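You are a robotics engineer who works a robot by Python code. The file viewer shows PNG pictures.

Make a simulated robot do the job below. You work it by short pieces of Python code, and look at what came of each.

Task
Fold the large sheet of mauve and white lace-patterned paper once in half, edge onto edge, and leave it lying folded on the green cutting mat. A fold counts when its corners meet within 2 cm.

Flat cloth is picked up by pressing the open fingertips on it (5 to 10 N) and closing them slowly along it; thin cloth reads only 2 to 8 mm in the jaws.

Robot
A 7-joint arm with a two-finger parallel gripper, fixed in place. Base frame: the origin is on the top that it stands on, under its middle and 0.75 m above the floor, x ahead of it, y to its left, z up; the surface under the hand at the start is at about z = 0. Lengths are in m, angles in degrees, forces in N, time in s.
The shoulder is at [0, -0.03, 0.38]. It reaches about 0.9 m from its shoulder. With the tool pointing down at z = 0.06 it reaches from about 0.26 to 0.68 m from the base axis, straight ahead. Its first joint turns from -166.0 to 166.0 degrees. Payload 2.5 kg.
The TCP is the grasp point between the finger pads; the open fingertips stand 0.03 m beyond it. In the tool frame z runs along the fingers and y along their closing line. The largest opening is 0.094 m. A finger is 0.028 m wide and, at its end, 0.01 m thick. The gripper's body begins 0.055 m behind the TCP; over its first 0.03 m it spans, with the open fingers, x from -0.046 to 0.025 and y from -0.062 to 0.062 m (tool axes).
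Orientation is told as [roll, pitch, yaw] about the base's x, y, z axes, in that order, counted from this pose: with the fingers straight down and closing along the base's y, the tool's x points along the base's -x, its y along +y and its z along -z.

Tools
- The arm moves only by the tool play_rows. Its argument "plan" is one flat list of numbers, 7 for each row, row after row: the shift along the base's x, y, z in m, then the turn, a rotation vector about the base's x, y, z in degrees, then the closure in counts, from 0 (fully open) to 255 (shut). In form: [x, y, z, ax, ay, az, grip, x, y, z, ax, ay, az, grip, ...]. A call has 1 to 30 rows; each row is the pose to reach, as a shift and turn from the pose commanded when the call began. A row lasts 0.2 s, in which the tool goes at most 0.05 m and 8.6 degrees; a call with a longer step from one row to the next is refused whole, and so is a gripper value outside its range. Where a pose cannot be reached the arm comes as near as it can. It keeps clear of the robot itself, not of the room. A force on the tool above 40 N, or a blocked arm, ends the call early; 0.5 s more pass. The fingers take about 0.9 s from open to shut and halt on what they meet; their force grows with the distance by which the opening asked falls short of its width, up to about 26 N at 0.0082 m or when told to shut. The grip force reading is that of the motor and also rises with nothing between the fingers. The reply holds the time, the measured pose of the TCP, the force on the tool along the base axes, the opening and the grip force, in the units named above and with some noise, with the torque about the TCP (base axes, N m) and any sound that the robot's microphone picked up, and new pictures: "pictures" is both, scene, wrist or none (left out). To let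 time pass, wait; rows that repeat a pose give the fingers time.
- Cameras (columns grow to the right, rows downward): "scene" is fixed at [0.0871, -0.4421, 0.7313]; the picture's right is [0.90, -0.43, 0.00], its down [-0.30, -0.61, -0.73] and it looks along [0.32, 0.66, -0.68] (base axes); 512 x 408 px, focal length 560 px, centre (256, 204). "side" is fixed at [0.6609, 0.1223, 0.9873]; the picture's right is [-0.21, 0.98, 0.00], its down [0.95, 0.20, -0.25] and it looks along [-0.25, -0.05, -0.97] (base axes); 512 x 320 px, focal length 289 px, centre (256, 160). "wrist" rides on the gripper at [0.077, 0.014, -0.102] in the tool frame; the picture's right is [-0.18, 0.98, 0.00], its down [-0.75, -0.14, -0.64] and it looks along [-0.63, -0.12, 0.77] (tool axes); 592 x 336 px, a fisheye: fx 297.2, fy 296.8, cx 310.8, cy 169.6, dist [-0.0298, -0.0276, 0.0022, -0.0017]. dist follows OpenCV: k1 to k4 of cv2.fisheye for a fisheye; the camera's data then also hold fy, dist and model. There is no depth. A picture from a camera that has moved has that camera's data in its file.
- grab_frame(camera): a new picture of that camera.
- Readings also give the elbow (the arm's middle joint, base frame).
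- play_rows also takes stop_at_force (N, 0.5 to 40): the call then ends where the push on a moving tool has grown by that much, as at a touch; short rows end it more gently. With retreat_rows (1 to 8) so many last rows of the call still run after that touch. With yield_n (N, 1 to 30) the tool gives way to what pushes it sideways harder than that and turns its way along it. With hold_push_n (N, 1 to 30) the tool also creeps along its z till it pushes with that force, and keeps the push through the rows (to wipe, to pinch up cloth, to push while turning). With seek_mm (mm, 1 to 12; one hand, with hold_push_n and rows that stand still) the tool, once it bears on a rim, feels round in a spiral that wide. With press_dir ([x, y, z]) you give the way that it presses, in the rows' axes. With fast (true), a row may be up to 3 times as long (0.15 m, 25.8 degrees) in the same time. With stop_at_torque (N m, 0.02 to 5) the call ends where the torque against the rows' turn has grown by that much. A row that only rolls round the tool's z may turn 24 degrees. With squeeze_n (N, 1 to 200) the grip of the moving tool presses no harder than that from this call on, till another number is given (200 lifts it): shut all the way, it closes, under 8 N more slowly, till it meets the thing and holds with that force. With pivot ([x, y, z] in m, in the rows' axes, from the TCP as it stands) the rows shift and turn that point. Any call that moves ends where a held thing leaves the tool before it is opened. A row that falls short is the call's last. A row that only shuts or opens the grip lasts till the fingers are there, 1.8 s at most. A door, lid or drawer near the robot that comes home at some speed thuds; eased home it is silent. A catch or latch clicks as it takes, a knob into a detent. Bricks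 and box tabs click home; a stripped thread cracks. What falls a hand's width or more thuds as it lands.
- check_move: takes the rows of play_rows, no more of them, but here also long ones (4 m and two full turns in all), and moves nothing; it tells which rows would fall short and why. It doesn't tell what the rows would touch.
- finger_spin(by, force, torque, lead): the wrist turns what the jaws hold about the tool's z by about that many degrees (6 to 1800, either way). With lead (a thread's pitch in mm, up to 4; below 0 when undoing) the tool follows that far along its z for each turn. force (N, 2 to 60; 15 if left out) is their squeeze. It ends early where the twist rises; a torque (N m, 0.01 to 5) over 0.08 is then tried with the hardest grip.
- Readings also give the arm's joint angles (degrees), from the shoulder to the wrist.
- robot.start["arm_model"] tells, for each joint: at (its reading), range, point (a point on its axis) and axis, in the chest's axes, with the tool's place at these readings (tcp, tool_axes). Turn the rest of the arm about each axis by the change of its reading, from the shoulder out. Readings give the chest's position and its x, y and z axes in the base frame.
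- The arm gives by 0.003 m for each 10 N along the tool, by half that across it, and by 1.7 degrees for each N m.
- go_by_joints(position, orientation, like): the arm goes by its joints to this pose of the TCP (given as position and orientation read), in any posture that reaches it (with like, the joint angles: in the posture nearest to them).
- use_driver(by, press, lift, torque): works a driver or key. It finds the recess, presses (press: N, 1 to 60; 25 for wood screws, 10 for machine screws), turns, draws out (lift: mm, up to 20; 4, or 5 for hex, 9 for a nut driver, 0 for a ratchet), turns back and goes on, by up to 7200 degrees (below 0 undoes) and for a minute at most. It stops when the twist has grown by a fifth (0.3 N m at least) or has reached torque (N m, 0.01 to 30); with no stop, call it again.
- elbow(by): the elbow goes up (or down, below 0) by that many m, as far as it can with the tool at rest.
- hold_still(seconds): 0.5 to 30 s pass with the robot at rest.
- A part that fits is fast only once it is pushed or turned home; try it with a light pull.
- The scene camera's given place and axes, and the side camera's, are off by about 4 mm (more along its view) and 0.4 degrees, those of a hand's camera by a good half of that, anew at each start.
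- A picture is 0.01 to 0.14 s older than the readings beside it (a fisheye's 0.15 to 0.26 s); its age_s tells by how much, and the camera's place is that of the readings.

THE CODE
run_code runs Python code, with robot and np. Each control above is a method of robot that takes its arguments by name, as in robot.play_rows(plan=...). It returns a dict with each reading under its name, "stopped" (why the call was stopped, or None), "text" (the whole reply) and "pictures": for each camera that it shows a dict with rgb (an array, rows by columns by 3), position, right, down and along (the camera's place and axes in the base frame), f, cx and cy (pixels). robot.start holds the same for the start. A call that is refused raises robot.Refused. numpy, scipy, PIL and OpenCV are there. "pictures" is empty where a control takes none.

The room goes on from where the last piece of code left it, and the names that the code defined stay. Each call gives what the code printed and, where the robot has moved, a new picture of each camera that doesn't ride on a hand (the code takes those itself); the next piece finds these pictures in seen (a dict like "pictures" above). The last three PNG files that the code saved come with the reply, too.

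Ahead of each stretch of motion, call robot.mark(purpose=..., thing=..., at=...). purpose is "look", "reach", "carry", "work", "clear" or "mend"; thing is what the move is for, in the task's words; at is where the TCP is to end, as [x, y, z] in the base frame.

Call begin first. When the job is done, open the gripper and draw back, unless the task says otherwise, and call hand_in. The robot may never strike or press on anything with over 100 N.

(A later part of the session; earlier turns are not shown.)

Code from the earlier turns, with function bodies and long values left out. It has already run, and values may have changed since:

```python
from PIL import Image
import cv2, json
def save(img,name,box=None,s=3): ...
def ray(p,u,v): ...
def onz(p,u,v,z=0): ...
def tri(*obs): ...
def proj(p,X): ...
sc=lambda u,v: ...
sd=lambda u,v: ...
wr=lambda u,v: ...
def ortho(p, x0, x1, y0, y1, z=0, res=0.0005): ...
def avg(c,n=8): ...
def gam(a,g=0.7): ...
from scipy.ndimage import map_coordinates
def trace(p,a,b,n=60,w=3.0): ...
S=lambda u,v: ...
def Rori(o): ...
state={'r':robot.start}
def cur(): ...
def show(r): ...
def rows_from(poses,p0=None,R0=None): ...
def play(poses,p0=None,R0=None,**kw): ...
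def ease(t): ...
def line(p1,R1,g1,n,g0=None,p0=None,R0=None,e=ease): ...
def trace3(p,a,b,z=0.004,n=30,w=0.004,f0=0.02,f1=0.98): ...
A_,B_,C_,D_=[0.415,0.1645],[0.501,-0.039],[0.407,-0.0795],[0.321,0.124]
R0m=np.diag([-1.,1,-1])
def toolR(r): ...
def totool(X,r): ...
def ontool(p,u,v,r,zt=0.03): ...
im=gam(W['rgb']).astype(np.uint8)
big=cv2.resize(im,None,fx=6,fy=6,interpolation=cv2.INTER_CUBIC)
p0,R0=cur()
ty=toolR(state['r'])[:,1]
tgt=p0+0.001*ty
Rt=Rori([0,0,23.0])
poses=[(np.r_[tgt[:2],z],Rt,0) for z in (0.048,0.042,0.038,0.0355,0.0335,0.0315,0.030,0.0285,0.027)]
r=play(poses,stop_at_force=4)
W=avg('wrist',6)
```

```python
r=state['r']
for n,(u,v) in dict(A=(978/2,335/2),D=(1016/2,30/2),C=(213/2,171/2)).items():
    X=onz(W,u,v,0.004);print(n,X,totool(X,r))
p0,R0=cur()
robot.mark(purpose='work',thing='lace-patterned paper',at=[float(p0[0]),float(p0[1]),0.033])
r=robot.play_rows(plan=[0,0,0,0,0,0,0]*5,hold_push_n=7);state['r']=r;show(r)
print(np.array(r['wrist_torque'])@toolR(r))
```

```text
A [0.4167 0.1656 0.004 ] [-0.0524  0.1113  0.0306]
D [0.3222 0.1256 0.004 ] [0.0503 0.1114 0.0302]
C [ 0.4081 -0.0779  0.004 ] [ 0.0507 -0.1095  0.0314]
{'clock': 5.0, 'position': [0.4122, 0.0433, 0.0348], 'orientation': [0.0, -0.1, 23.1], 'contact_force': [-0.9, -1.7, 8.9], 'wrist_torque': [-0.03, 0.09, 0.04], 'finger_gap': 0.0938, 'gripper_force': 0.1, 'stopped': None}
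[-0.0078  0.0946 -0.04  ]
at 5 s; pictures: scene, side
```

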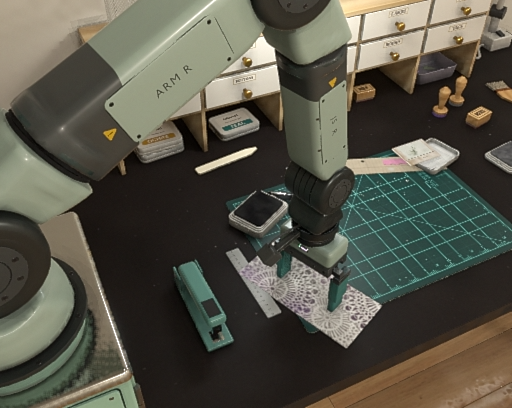

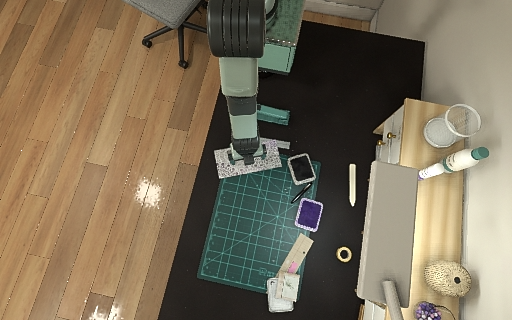

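```python
plan=[]
for g in range(11,100,11): plan+=[0,0,0,0,0,0,g]
r=robot.play_rows(plan=plan,hold_push_n=7);state['r']=r;show(r)
print(np.array(r['wrist_torque'])@toolR(r))
W=avg('wrist',6);Sx=avg('scene',6)
save(gam(W['rgb']),'a.png',None,2)
save(gam(Sx['rgb']),'b.png',(210,200,410,360),5)
```

```text
{'clock': 7.2, 'position': [0.4126, 0.0432, 0.0345], 'orientation': [0.0, -0.2, 23.1], 'contact_force': [-0.1, 2.4, 7.7], 'wrist_torque': [-0.02, 0.08, 0.01], 'finger_gap': 0.0569, 'gripper_force': 0.7, 'stopped': None}
[-0.013   0.0814 -0.01  ]
at 7 s; pictures: scene, side, a.png, b.png
```

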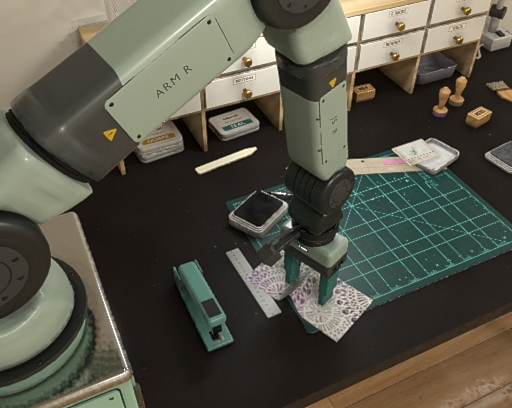

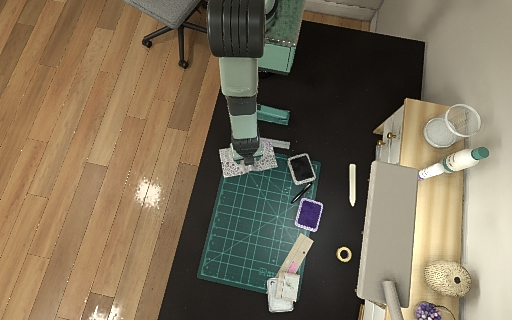

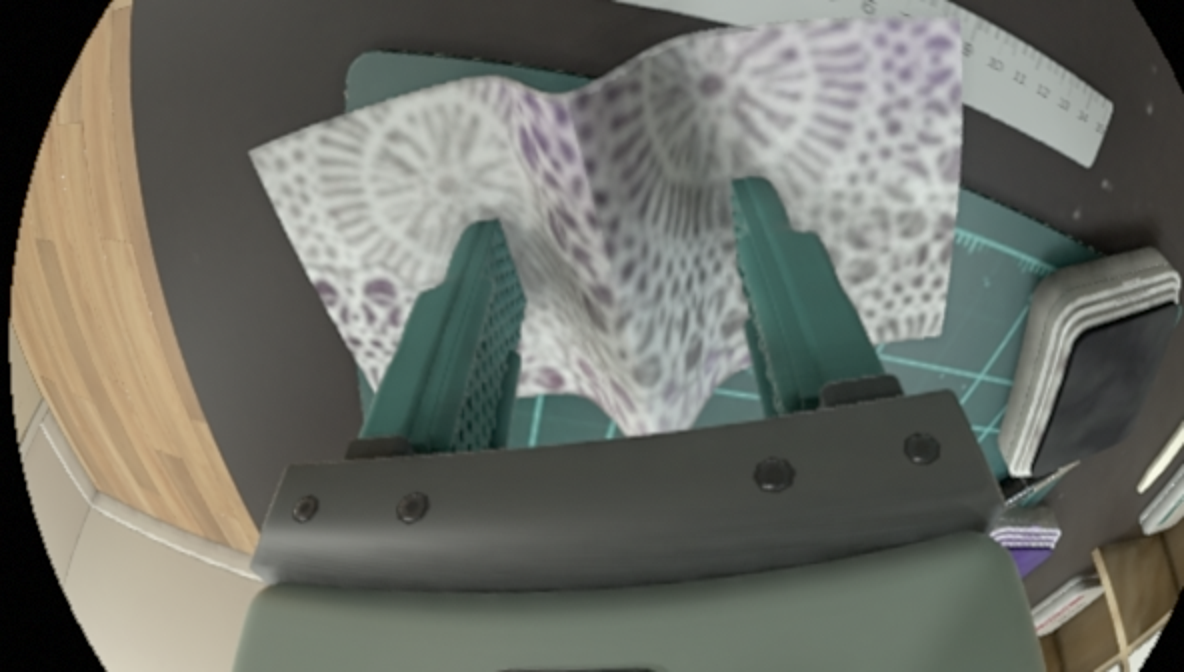

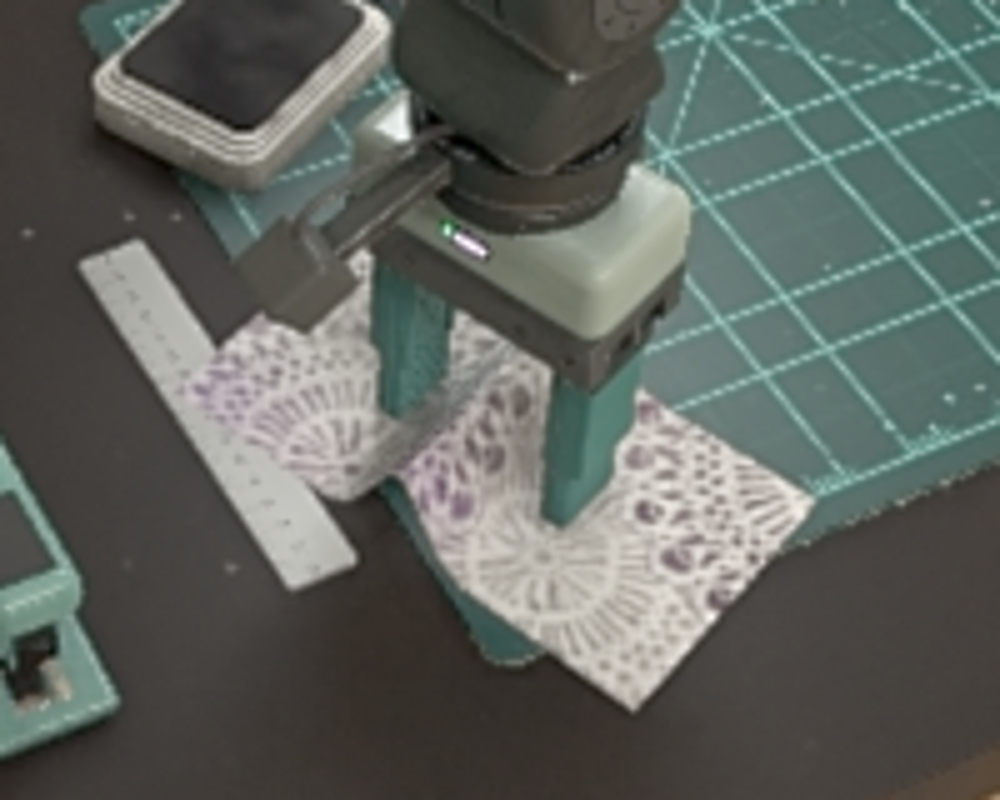

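```python
r=state['r']
for n,(u,v) in dict(A=(941/2,335/2),D=(961/2,17/2),C=(248/2,152/2)).items():
    X=onz(W,u,v,0.004);print(n,X,totool(X,r))
for n,(u,v) in dict(B=(210+815/5,200+497/5),C=(210+634/5,200+714/5),D=(210+178/5,200+392/5)).items():
    X=onz(Sx,u,v,0.004);print(n,X,totool(X,r))
save(gam(W['rgb']),'a.png',(200,0,420,230),5)
```

```text
A [0.4189 0.1513 0.004 ] [-0.0481  0.097   0.0307]
D [0.326  0.1088 0.004 ] [0.0541 0.0944 0.0303]
C [ 0.3996 -0.0625  0.004 ] [ 0.0535 -0.0921  0.0303]
B [ 0.4977 -0.0227  0.004 ] [-0.0524 -0.094   0.0307]
C [ 0.4024 -0.0667  0.004 ] [ 0.0526 -0.0971  0.0303]
D [0.3311 0.1056 0.004 ] [0.0506 0.0894 0.0303]
at 7 s; pictures: a.png
```

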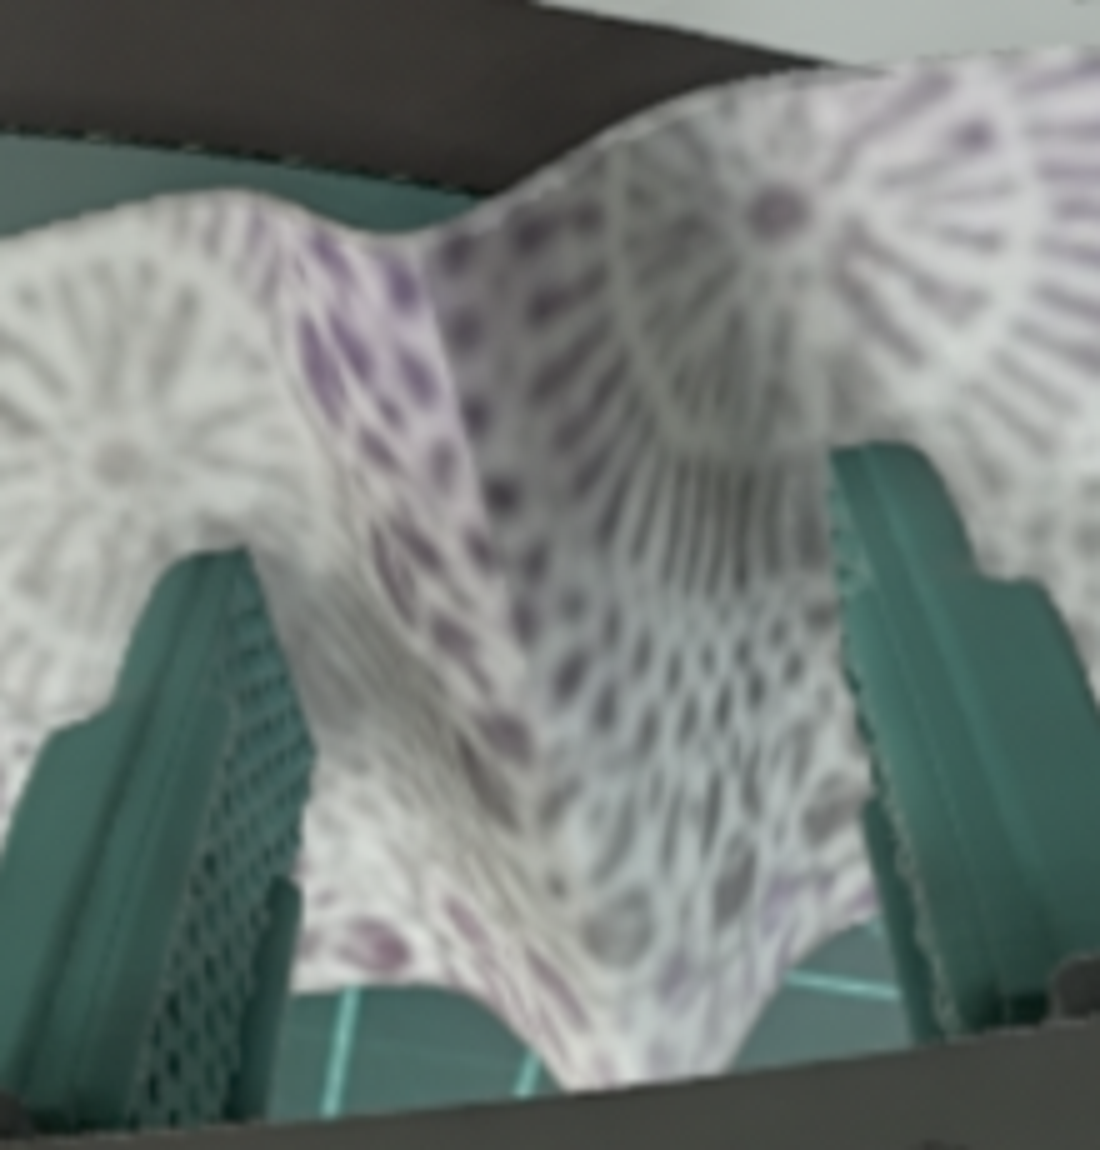

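```python
p0,R0=cur()
robot.mark(purpose='work',thing='lace-patterned paper',at=[float(p0[0]),float(p0[1]),0.047])
plan=[]
for g,dz in [(117,0.0),(135,0.001),(153,0.003),(171,0.006),(189,0.009),(207,0.012),(225,0.014)]: plan+=[0,0,dz,0,0,0,g]
r=robot.play_rows(plan=plan);state['r']=r;show(r)
W=avg('wrist',6);Sx=avg('scene',6)
save(gam(W['rgb']),'a.png',None,2)
save(gam(Sx['rgb']),'b.png',(210,200,410,360),5)
```

```text
{'clock': 9.2, 'position': [0.4115, 0.0437, 0.0458], 'orientation': [0.0, -0.1, 23.1], 'contact_force': [0.1, 0.1, -0.2], 'wrist_torque': [0.0, 0.0, 0.01], 'finger_gap': 0.0104, 'gripper_force': 0.4, 'stopped': None}
at 9 s; pictures: scene, side, a.png, b.png
```

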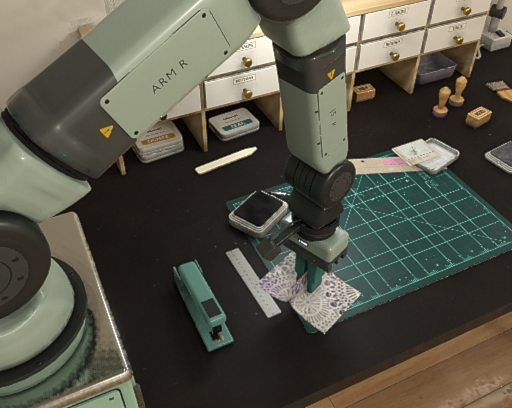

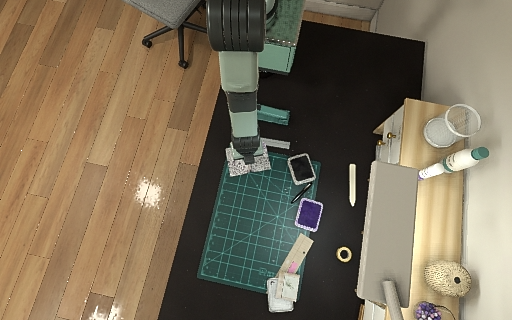

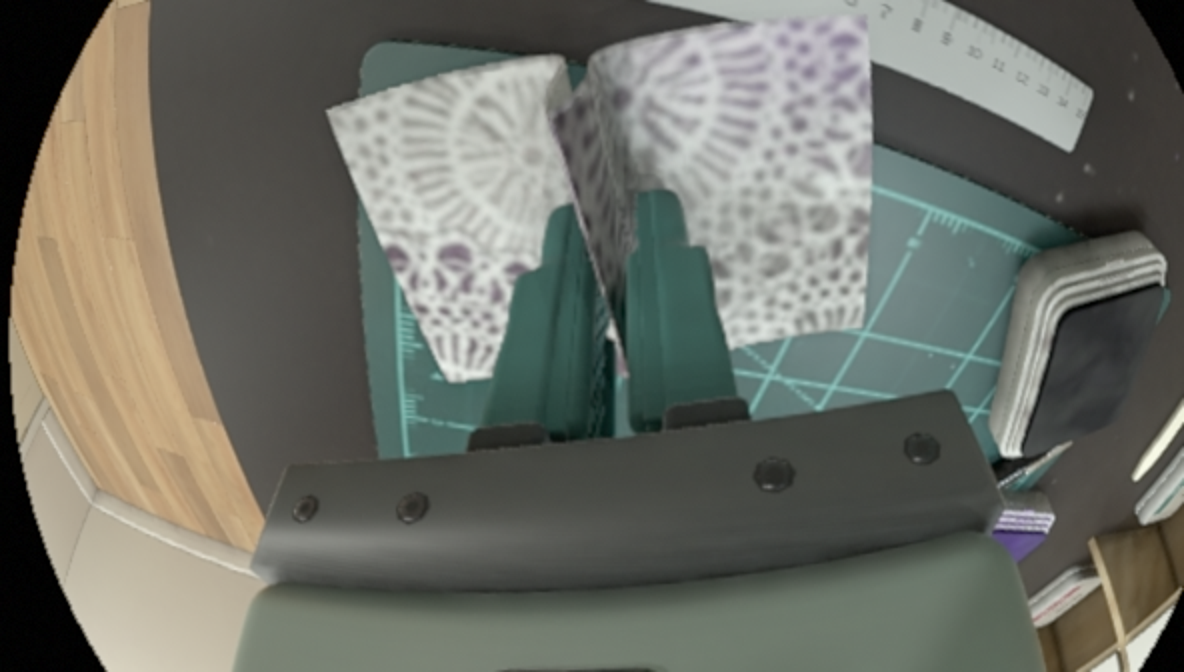

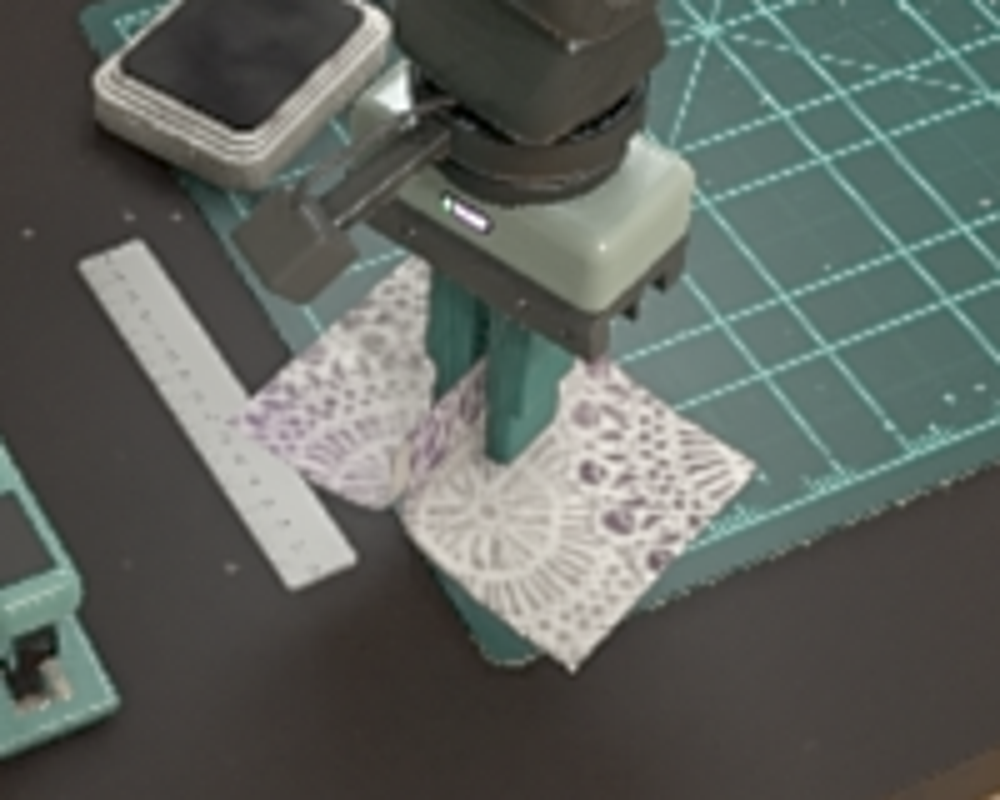

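```python
r=state['r']
for n,(u,v) in dict(A=(864/2,326/2),B=(449/2,382/2),D=(868/2,15/2),C=(326/2,110/2)).items():
    X=onz(W,u,v,0.004);print(n,X,totool(X,r))
for n,(u,v) in dict(B=(210+757/5,200+463/5),C=(210+573/5,200+672/5),D=(210+225/5,200+425/5)).items():
    X=onz(Sx,u,v,0.004);print(n,X,totool(X,r))
save(gam(W['rgb']),'a.png',(230,0,380,220),5)
```

```text
A [0.4303 0.1292 0.004 ] [-0.0507  0.0713  0.0419]
B [ 0.4845 -0.0012  0.004 ] [-0.0495 -0.07    0.0419]
D [0.3378 0.0897 0.004 ] [0.0498 0.0713 0.0417]
C [ 0.3913 -0.0417  0.004 ] [ 0.0521 -0.0706  0.0417]
B [ 0.4886 -0.003   0.004 ] [-0.0525 -0.0732  0.0419]
C [ 0.3935 -0.046   0.004 ] [ 0.0518 -0.0754  0.0417]
D [0.3392 0.0862 0.004 ] [0.0499 0.0675 0.0417]
at 9 s; pictures: a.png
```

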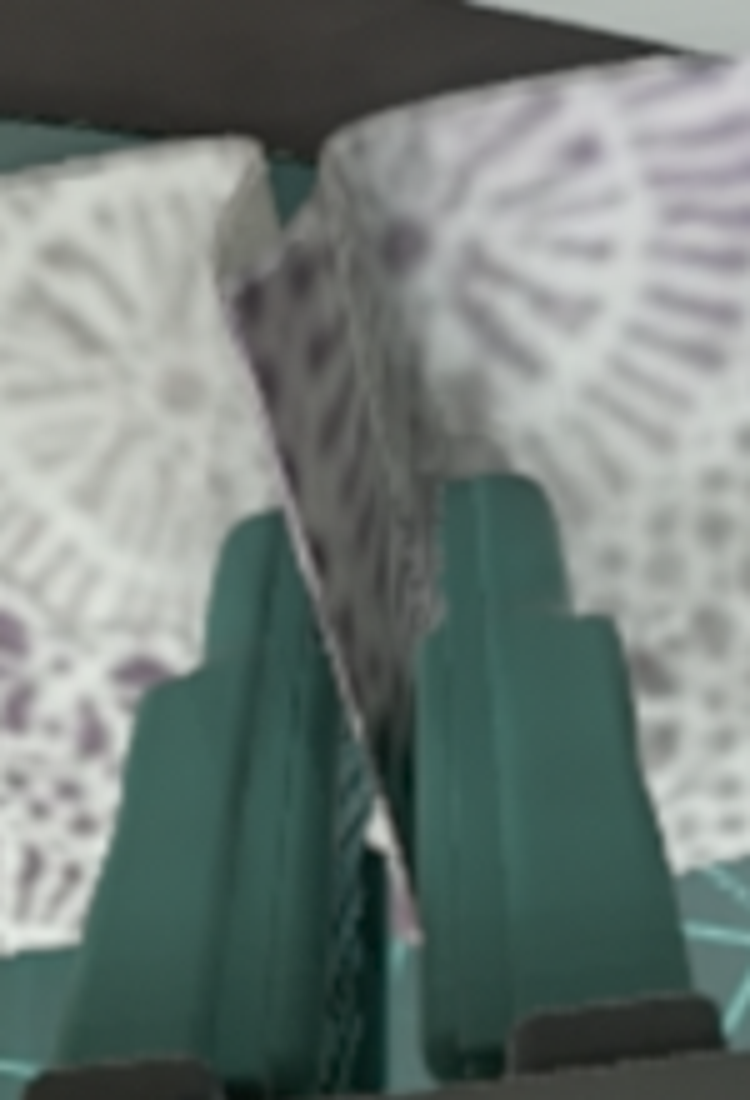

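```python
p0,R0=cur()
chk=robot.check_move(plan=rows_from([([0.52,0.125,0.14],Rori([0,0,0]),255),([0.52,0.07,0.08],Rori([40,0,0]),255),([0.52,0.01,0.04],Rori([58,0,0]),255),([0.52,-0.04,0.08],Rori([58,0,0]),200)]))
print(chk['text'])
robot.mark(purpose='work',thing='lace-patterned paper',at=[float(x) for x in p0])
r=robot.play_rows(plan=[0,0,0,0,0,0,255]*2);state['r']=r;show(r)
p0,R0=cur()
end=np.array([0.52,0.125,0.14])
robot.mark(purpose='carry',thing='lace-patterned paper',at=[float(x) for x in end])
def bez(pts,t):
    pts=[np.array(p,float) for p in pts]
    while len(pts)>1: pts=[a+(b-a)*t for a,b in zip(pts[:-1],pts[1:])]
    return pts[0]
n=14;poses=[]
for t in np.arange(1,n+1)/n:
    s=ease(t)
    poses.append((bez([p0,p0+[0,0,0.08],[0.45,0.07,0.145],end],s),Rori([0,0,23.1*(1-ease(np.clip((s-0.25)/0.75,0,1)))]),255))
r=play(poses)
W=avg('wrist',6);Sx=avg('scene',6)
save(gam(W['rgb']),'a.png',None,2)
save(gam(Sx['rgb']),'b.png',(270,130,470,310),5)
```

```text
every row is in reach
{'clock': 9.8, 'position': [0.4115, 0.0437, 0.0459], 'orientation': [0.0, -0.1, 23.1], 'contact_force': [0.1, -0.2, 0.1], 'wrist_torque': [0.01, -0.03, 0.01], 'finger_gap': 0.0062, 'gripper_force': 25.7, 'stopped': None}
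{'clock': 12.8, 'position': [0.5203, 0.1247, 0.141], 'orientation': [-0.3, -0.3, -0.3], 'contact_force': [0.9, -0.9, -1.1], 'wrist_torque': [0.03, -0.04, 0.05], 'finger_gap': 0.0062, 'gripper_force': 25.8, 'stopped': None}
at 13 s; pictures: scene, side, a.png, b.png
```

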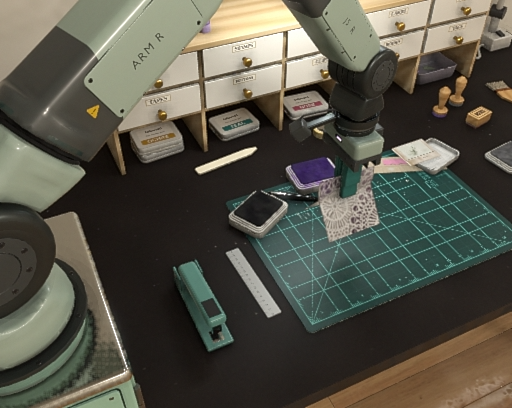

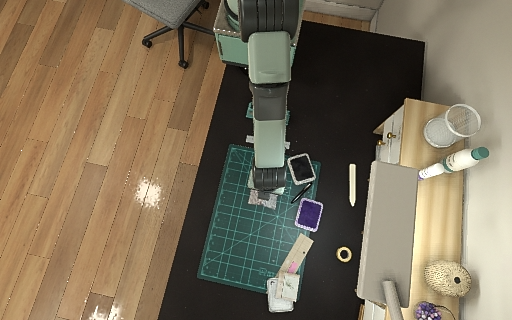

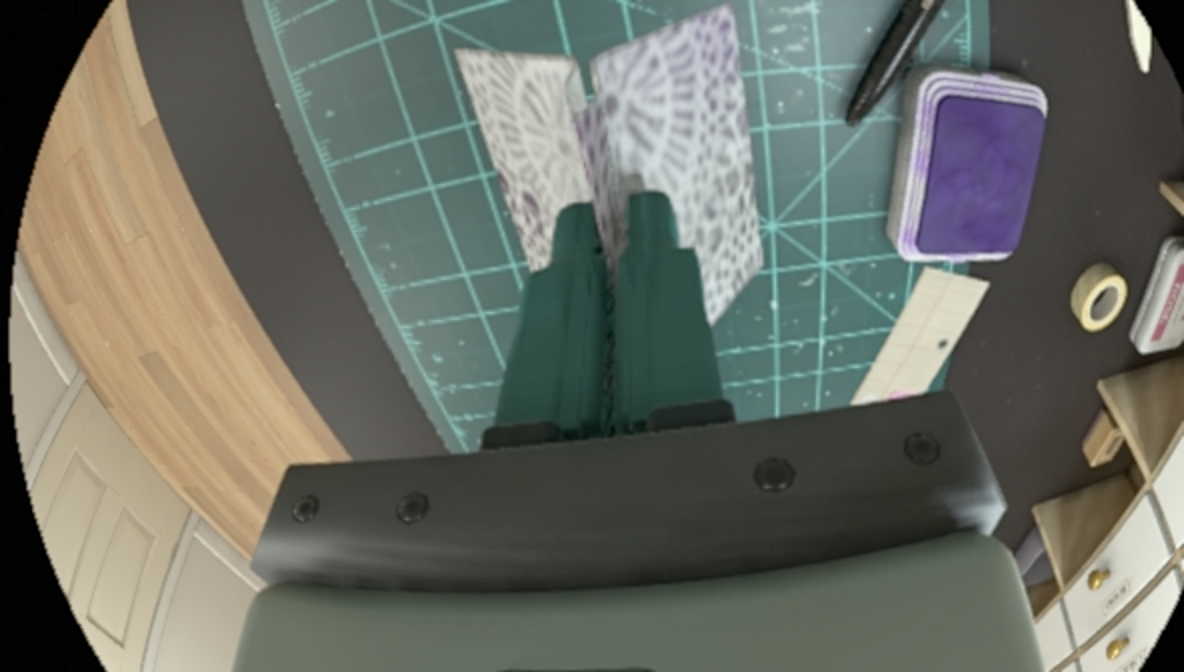

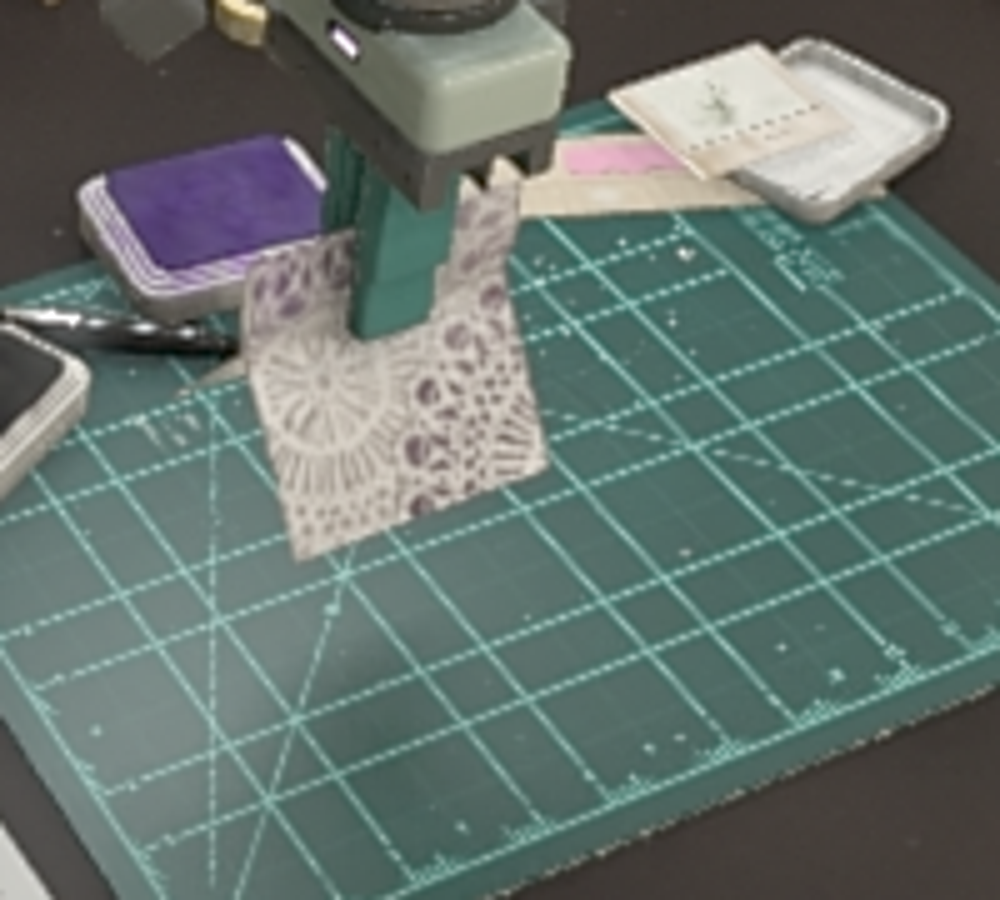

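```python
r=state['r']
# align the scene camera to the wrist camera's frame by the offset seen on the flat sheet
Sc=dict(Sx);Sc['position']=np.array(Sx['position'])+np.array([-0.0028,0.0032,0])
s5=lambda u,v:(Sc,270+u/5,130+v/5)
w2=lambda u,v:(W,u/2,v/2)
for n,(a,b) in dict(C=(w2(454,47),s5(298,562)),D=(w2(732,3),s5(185,392)),apex=(w2(578,112),s5(245,268)),kneeC=(w2(572,57),s5(247,372))).items():
    X,e=tri(a,b);print(n,X,totool(X,r),np.round(e,4))
save(gam(W['rgb']),'a.png',(215,0,395,180),6)
Sd=avg('side',6)
save(gam(Sd['rgb']),'b.png',(220,150,320,230),8)
```

```text
C [0.4688 0.0799 0.0545] [ 0.0518 -0.0446  0.0865] [0.0002 0.0002]
D [0.4737 0.168  0.0546] [0.0473 0.0435 0.086 ] [0.0016 0.0016]
apex [0.4707 0.1274 0.146 ] [ 0.0496  0.0024 -0.0053] [0.0025 0.0025]
kneeC [0.4711 0.1228 0.1035] [ 0.0494 -0.0019  0.0372] [0.0011 0.0011]
at 13 s; pictures: a.png, b.png
```

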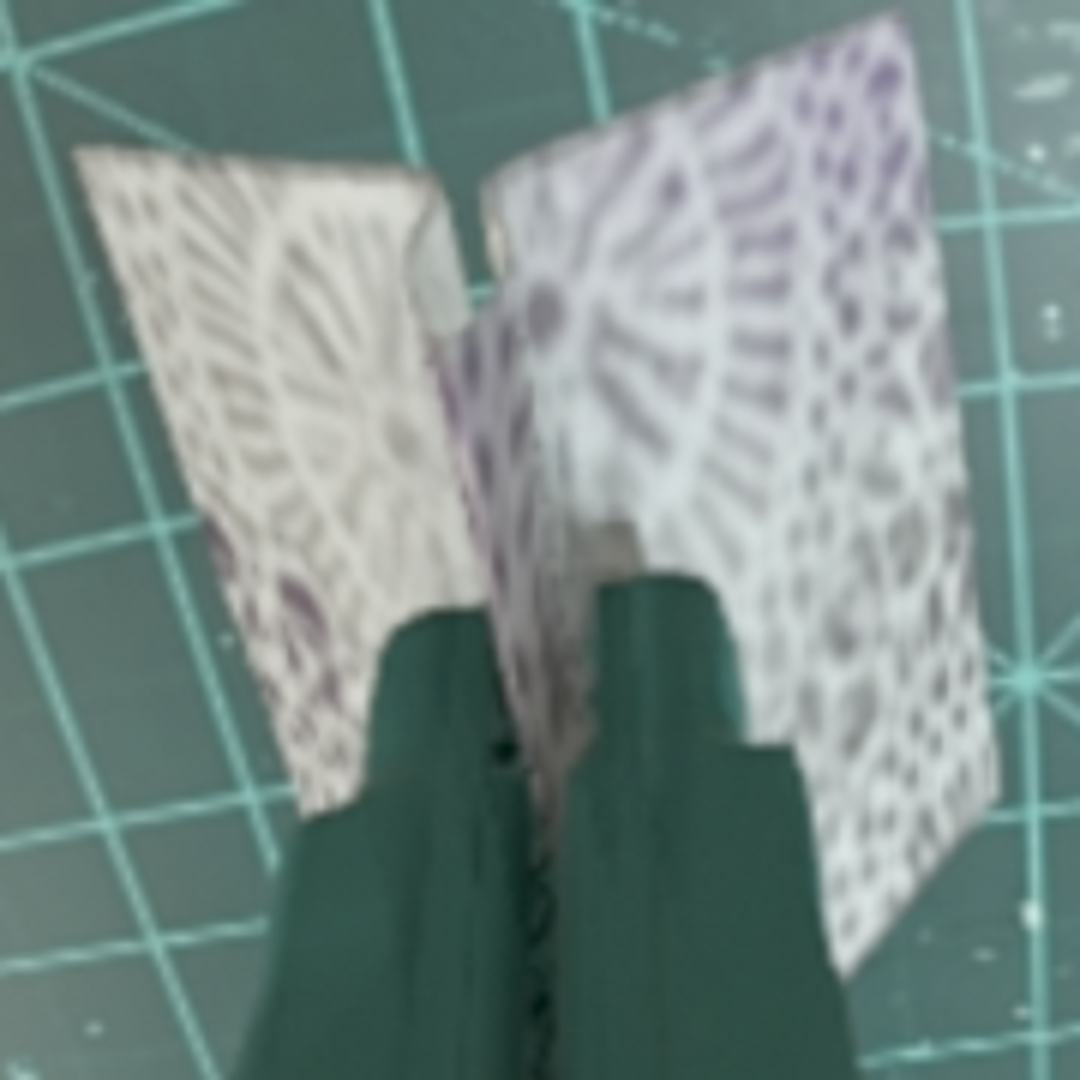

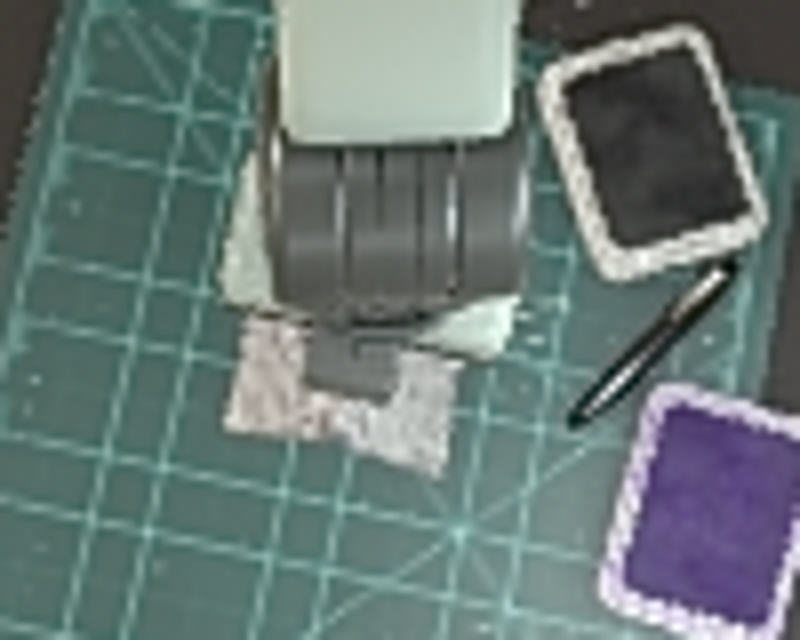

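```python
Sx=avg('scene',16);Sc=dict(Sx);Sc['position']=np.array(Sx['position'])+np.array([-0.0028,0.0032,0])
save(gam(Sx['rgb']),'a.png',(300,155,390,250),11)
r=state['r']
def onplane_toolx(p,u,v,r,xt):
    o,d=ray(p,u,v);o=totool(o,r);d=d@toolR(r);return o+d*(xt-o[0])/d[0]
g=np.asarray(Sx['rgb'],float)[...,0]
print('near edge')
for v in range(186,243,3):
    us=np.arange(312,336,0.05);pr=map_coordinates(g,[np.full_like(us,v),us-.5],order=3,prefilter=False)
    u=us[np.argmax(np.gradient(pr))];print(v,round(u,2),onplane_toolx(Sc,u,v+.5,r,0.0512))
print('far edge')
for v in range(176,224,3):
    us=np.arange(366,386,0.05);pr=map_coordinates(g,[np.full_like(us,v),us-.5],order=3,prefilter=False)
    u=us[np.argmin(np.gradient(pr))];print(v,round(u,2),onplane_toolx(Sc,u,v+.5,r,-0.0512))
```

```text
near edge
186 328.0 [ 0.0512 -0.0218 -0.0176]
189 322.7 [ 0.0512 -0.0081 -0.0006]
192 318.3 [0.0512 0.0037 0.0152]
195 318.4 [0.0512 0.0026 0.0209]
198 318.15 [0.0512 0.0025 0.0274]
201 317.6 [0.0512 0.0033 0.0347]
204 320.2 [ 0.0512 -0.0051  0.0344]
207 320.65 [ 0.0512 -0.0073  0.0393]
210 321.35 [ 0.0512 -0.0101  0.0436]
213 322.25 [ 0.0512 -0.0136  0.0474]
216 323.8 [ 0.0512 -0.0189  0.0497]
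219 323.8 [ 0.0512 -0.0198  0.0557]
222 324.8 [ 0.0512 -0.0236  0.0593]
225 326.0 [ 0.0512 -0.0279  0.0624]
228 325.65 [ 0.0512 -0.0279  0.0694]
231 327.1 [ 0.0512 -0.0329  0.0719]
234 327.65 [ 0.0512 -0.0354  0.0766]
237 328.15 [ 0.0512 -0.0378  0.0815]
240 328.75 [ 0.0512 -0.0404  0.0862]
far edge
176 373.05 [-0.0512 -0.0014  0.015 ]
179 385.45 [-0.0512 -0.0326 -0.0023]
182 370.55 [-0.0512  0.0023  0.031 ]
185 371.0 [-0.0512 -0.0002  0.0358]
188 366.55 [-0.0512  0.0099  0.0506]
191 372.25 [-0.0512 -0.0061  0.0447]
194 372.9 [-0.0512 -0.0091  0.0492]
197 373.8 [-0.0512 -0.0127  0.0531]
200 375.0 [-0.0512 -0.0171  0.0564]
203 375.4 [-0.0512 -0.0195  0.0614]
206 375.5 [-0.0512 -0.0212  0.067 ]
209 376.9 [-0.0512 -0.0261  0.0699]
212 377.0 [-0.0512 -0.0278  0.0756]
215 378.1 [-0.0512 -0.0319  0.0791]
218 378.35 [-0.0512 -0.034   0.0845]
221 378.85 [-0.0512 -0.0367  0.0893]
at 13 s; pictures: a.png
```

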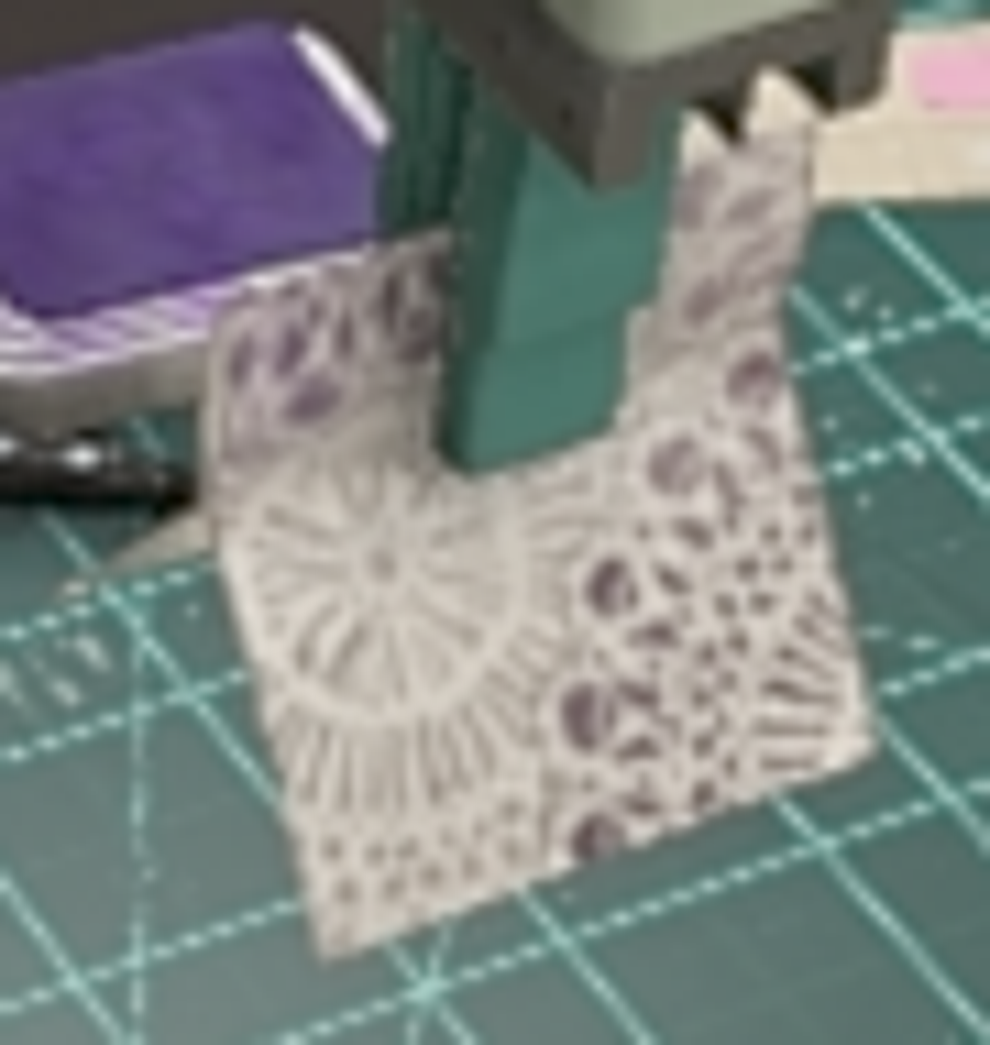

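```python
def kneepose(k,th,g=255):
    t=np.radians(th);return (np.array(k,float)-0.037*np.array([0,np.sin(t),-np.cos(t)]),Rori([th,0,0]),g)
p0,R0=cur();k0=p0+[0,0,-0.037];k1=np.array([0.52,0.138,0.079])
n=11
poses=[kneepose(k0+(k1-k0)*ease(t),58*ease(t)) for t in np.arange(1,n+1)/n]
print(robot.check_move(plan=rows_from(poses))['text'])
robot.mark(purpose='carry',thing='lace-patterned paper',at=[float(x) for x in poses[-1][0]])
r=play(poses)
W=avg('wrist',6);Sx=avg('scene',6);Sd=avg('side',6)
save(gam(W['rgb']),'a.png',None,2)
save(gam(Sx['rgb']),'b.png',(270,150,470,310),5)
save(gam(Sd['rgb']),'c.png',(200,140,330,240),7)
```

```text
every row is in reach
{'clock': 15.3, 'position': [0.5205, 0.1071, 0.0978], 'orientation': [58.2, 0.2, 0.1], 'contact_force': [0.1, 0.2, -0.3], 'wrist_torque': [-0.06, -0.01, -0.03], 'finger_gap': 0.0062, 'gripper_force': 25.7, 'stopped': None}
at 15 s; pictures: scene, side, a.png, b.png, c.png
```

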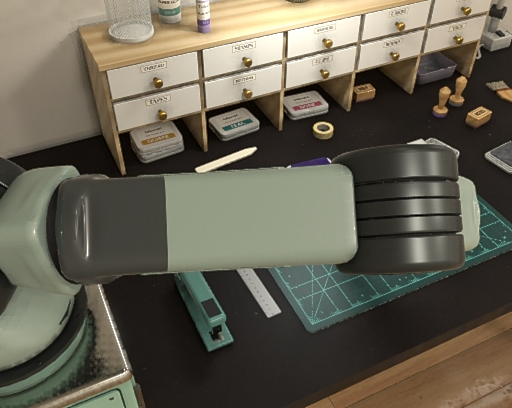

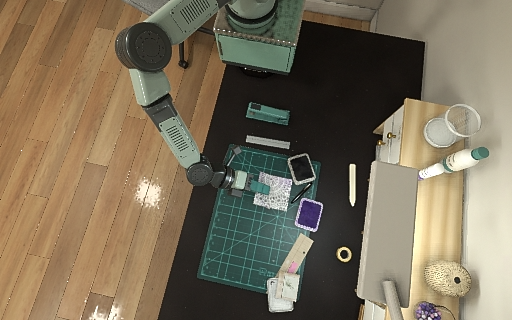

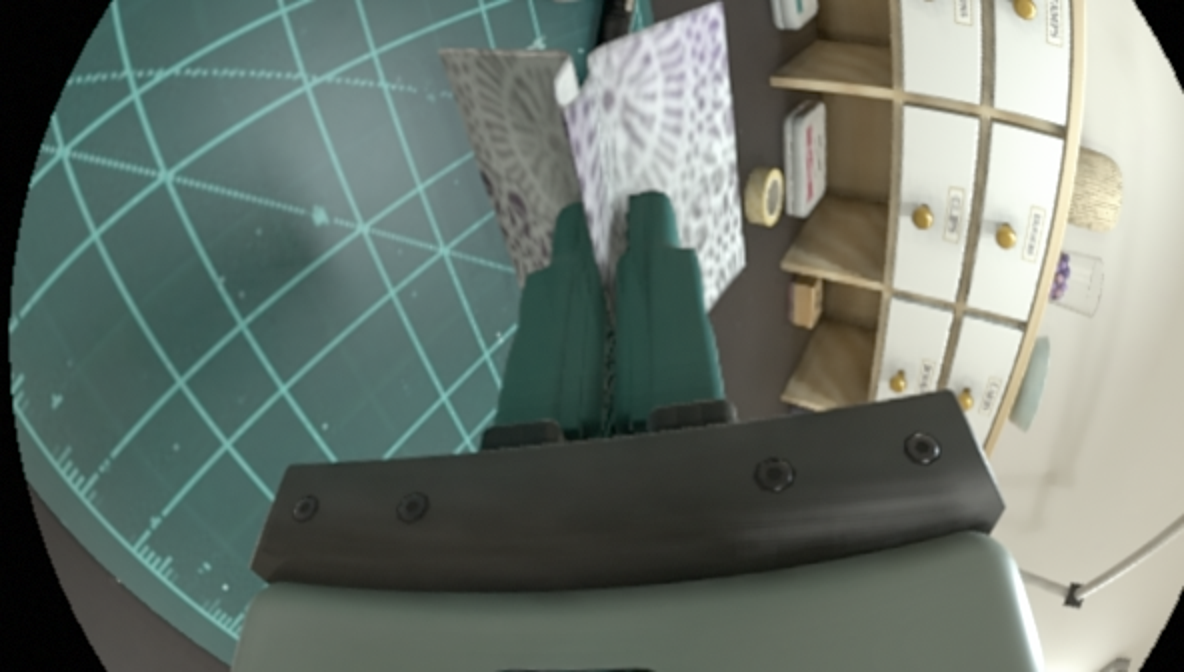

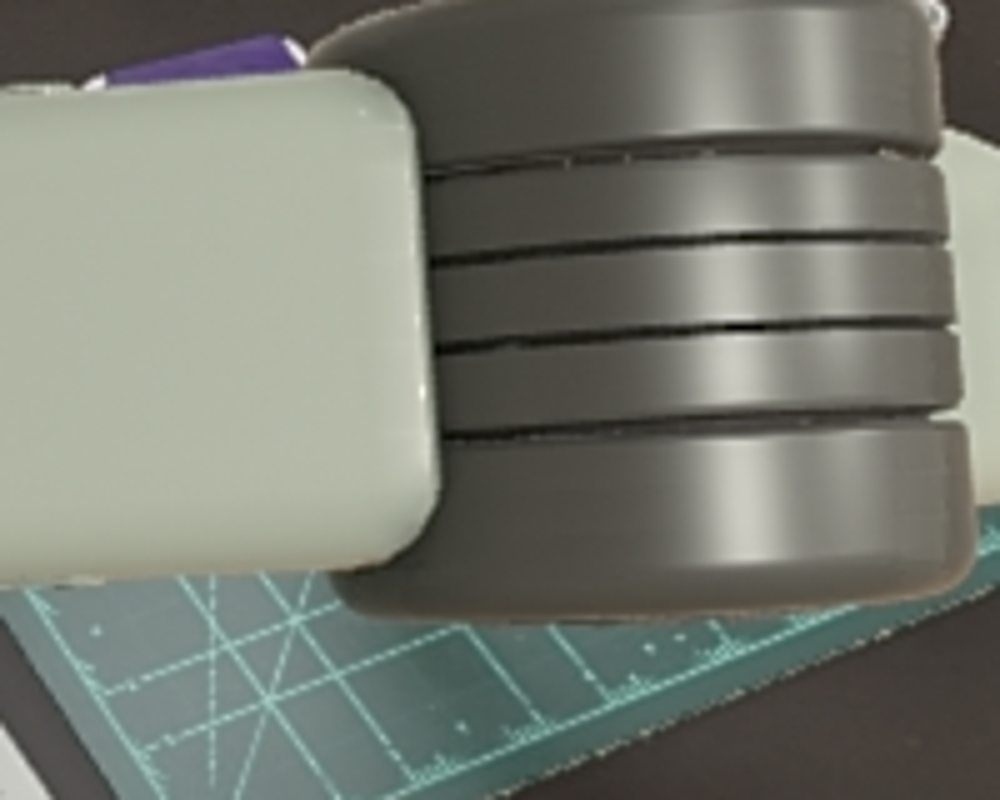

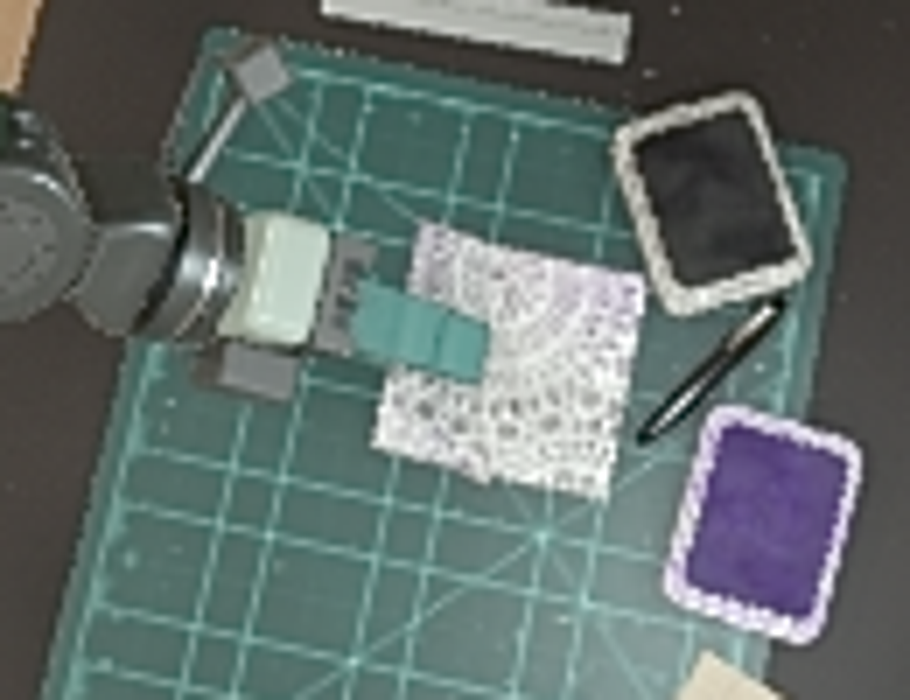

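```python
p0,R0=cur()
k0=p0+0.037*toolR(state['r'])[:,2];print(k0)
ytip=k0[1]+0.066*np.sin(np.radians(13))
k1=np.array([0.52,ytip-0.066-0.010,0.0095])
n=13;poses=[]
for t in np.arange(1,n+1)/n:
    s=ease(t)
    k=bez([k0,k0+[0,-0.012,-0.018],k1+[0,0.004,0.042],k1],s)
    poses.append(kneepose(k,58-18*ease(np.clip((s-0.35)/0.65,0,1))))
    print(k,np.hypot(k[1]-ytip,k[2]-0.0033))
print(robot.check_move(plan=rows_from(poses))['text'])
robot.mark(purpose='work',thing='lace-patterned paper',at=[float(x) for x in poses[-1][0]])
r=play(poses)
W=avg('wrist',6);Sx=avg('scene',6);Sd=avg('side',6)
save(gam(W['rgb']),'a.png',None,2)
save(gam(Sd['rgb']),'c.png',(200,140,330,240),7)
print(r['elbow'],r['joint angles'])
```

```text
[0.5204 0.1385 0.0783]
[0.5204 0.1379 0.0774] 0.07570079288956227
[0.5204 0.1359 0.075 ] 0.07377461542004687
[0.5204 0.132  0.0714] 0.07136971625571983
[0.5203 0.1262 0.067 ] 0.06928735452378808
[0.5203 0.1185 0.062 ] 0.06825397950309563
[0.5202 0.1096 0.0561] 0.06863872722008481
[0.5202 0.1004 0.0494] 0.07022872254581654
[0.5201 0.0921 0.0418] 0.07233603753142015
[0.52   0.0855 0.0334] 0.07421283109663494
[0.52   0.0811 0.0248] 0.0754390988459122
[0.52   0.0786 0.0171] 0.07602282871175217
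[0.52   0.0776 0.0116] 0.07621586935075914
[0.52   0.0774 0.0095] 0.07625247536965603
every row is in reach
{'clock': 18.3, 'position': [0.5219, 0.0533, 0.036], 'orientation': [40.2, -0.1, 0.1], 'contact_force': [0.9, 0.4, 0.0], 'wrist_torque': [0.01, 0.01, -0.01], 'finger_gap': 0.0062, 'gripper_force': 25.4, 'stopped': None}
[0.3371, -0.1708, 0.4475] [26.0, 75.0, 30.8, 86.2, 16.4, 33.3, -29.0]
at 18 s; pictures: scene, side, a.png, c.png
```

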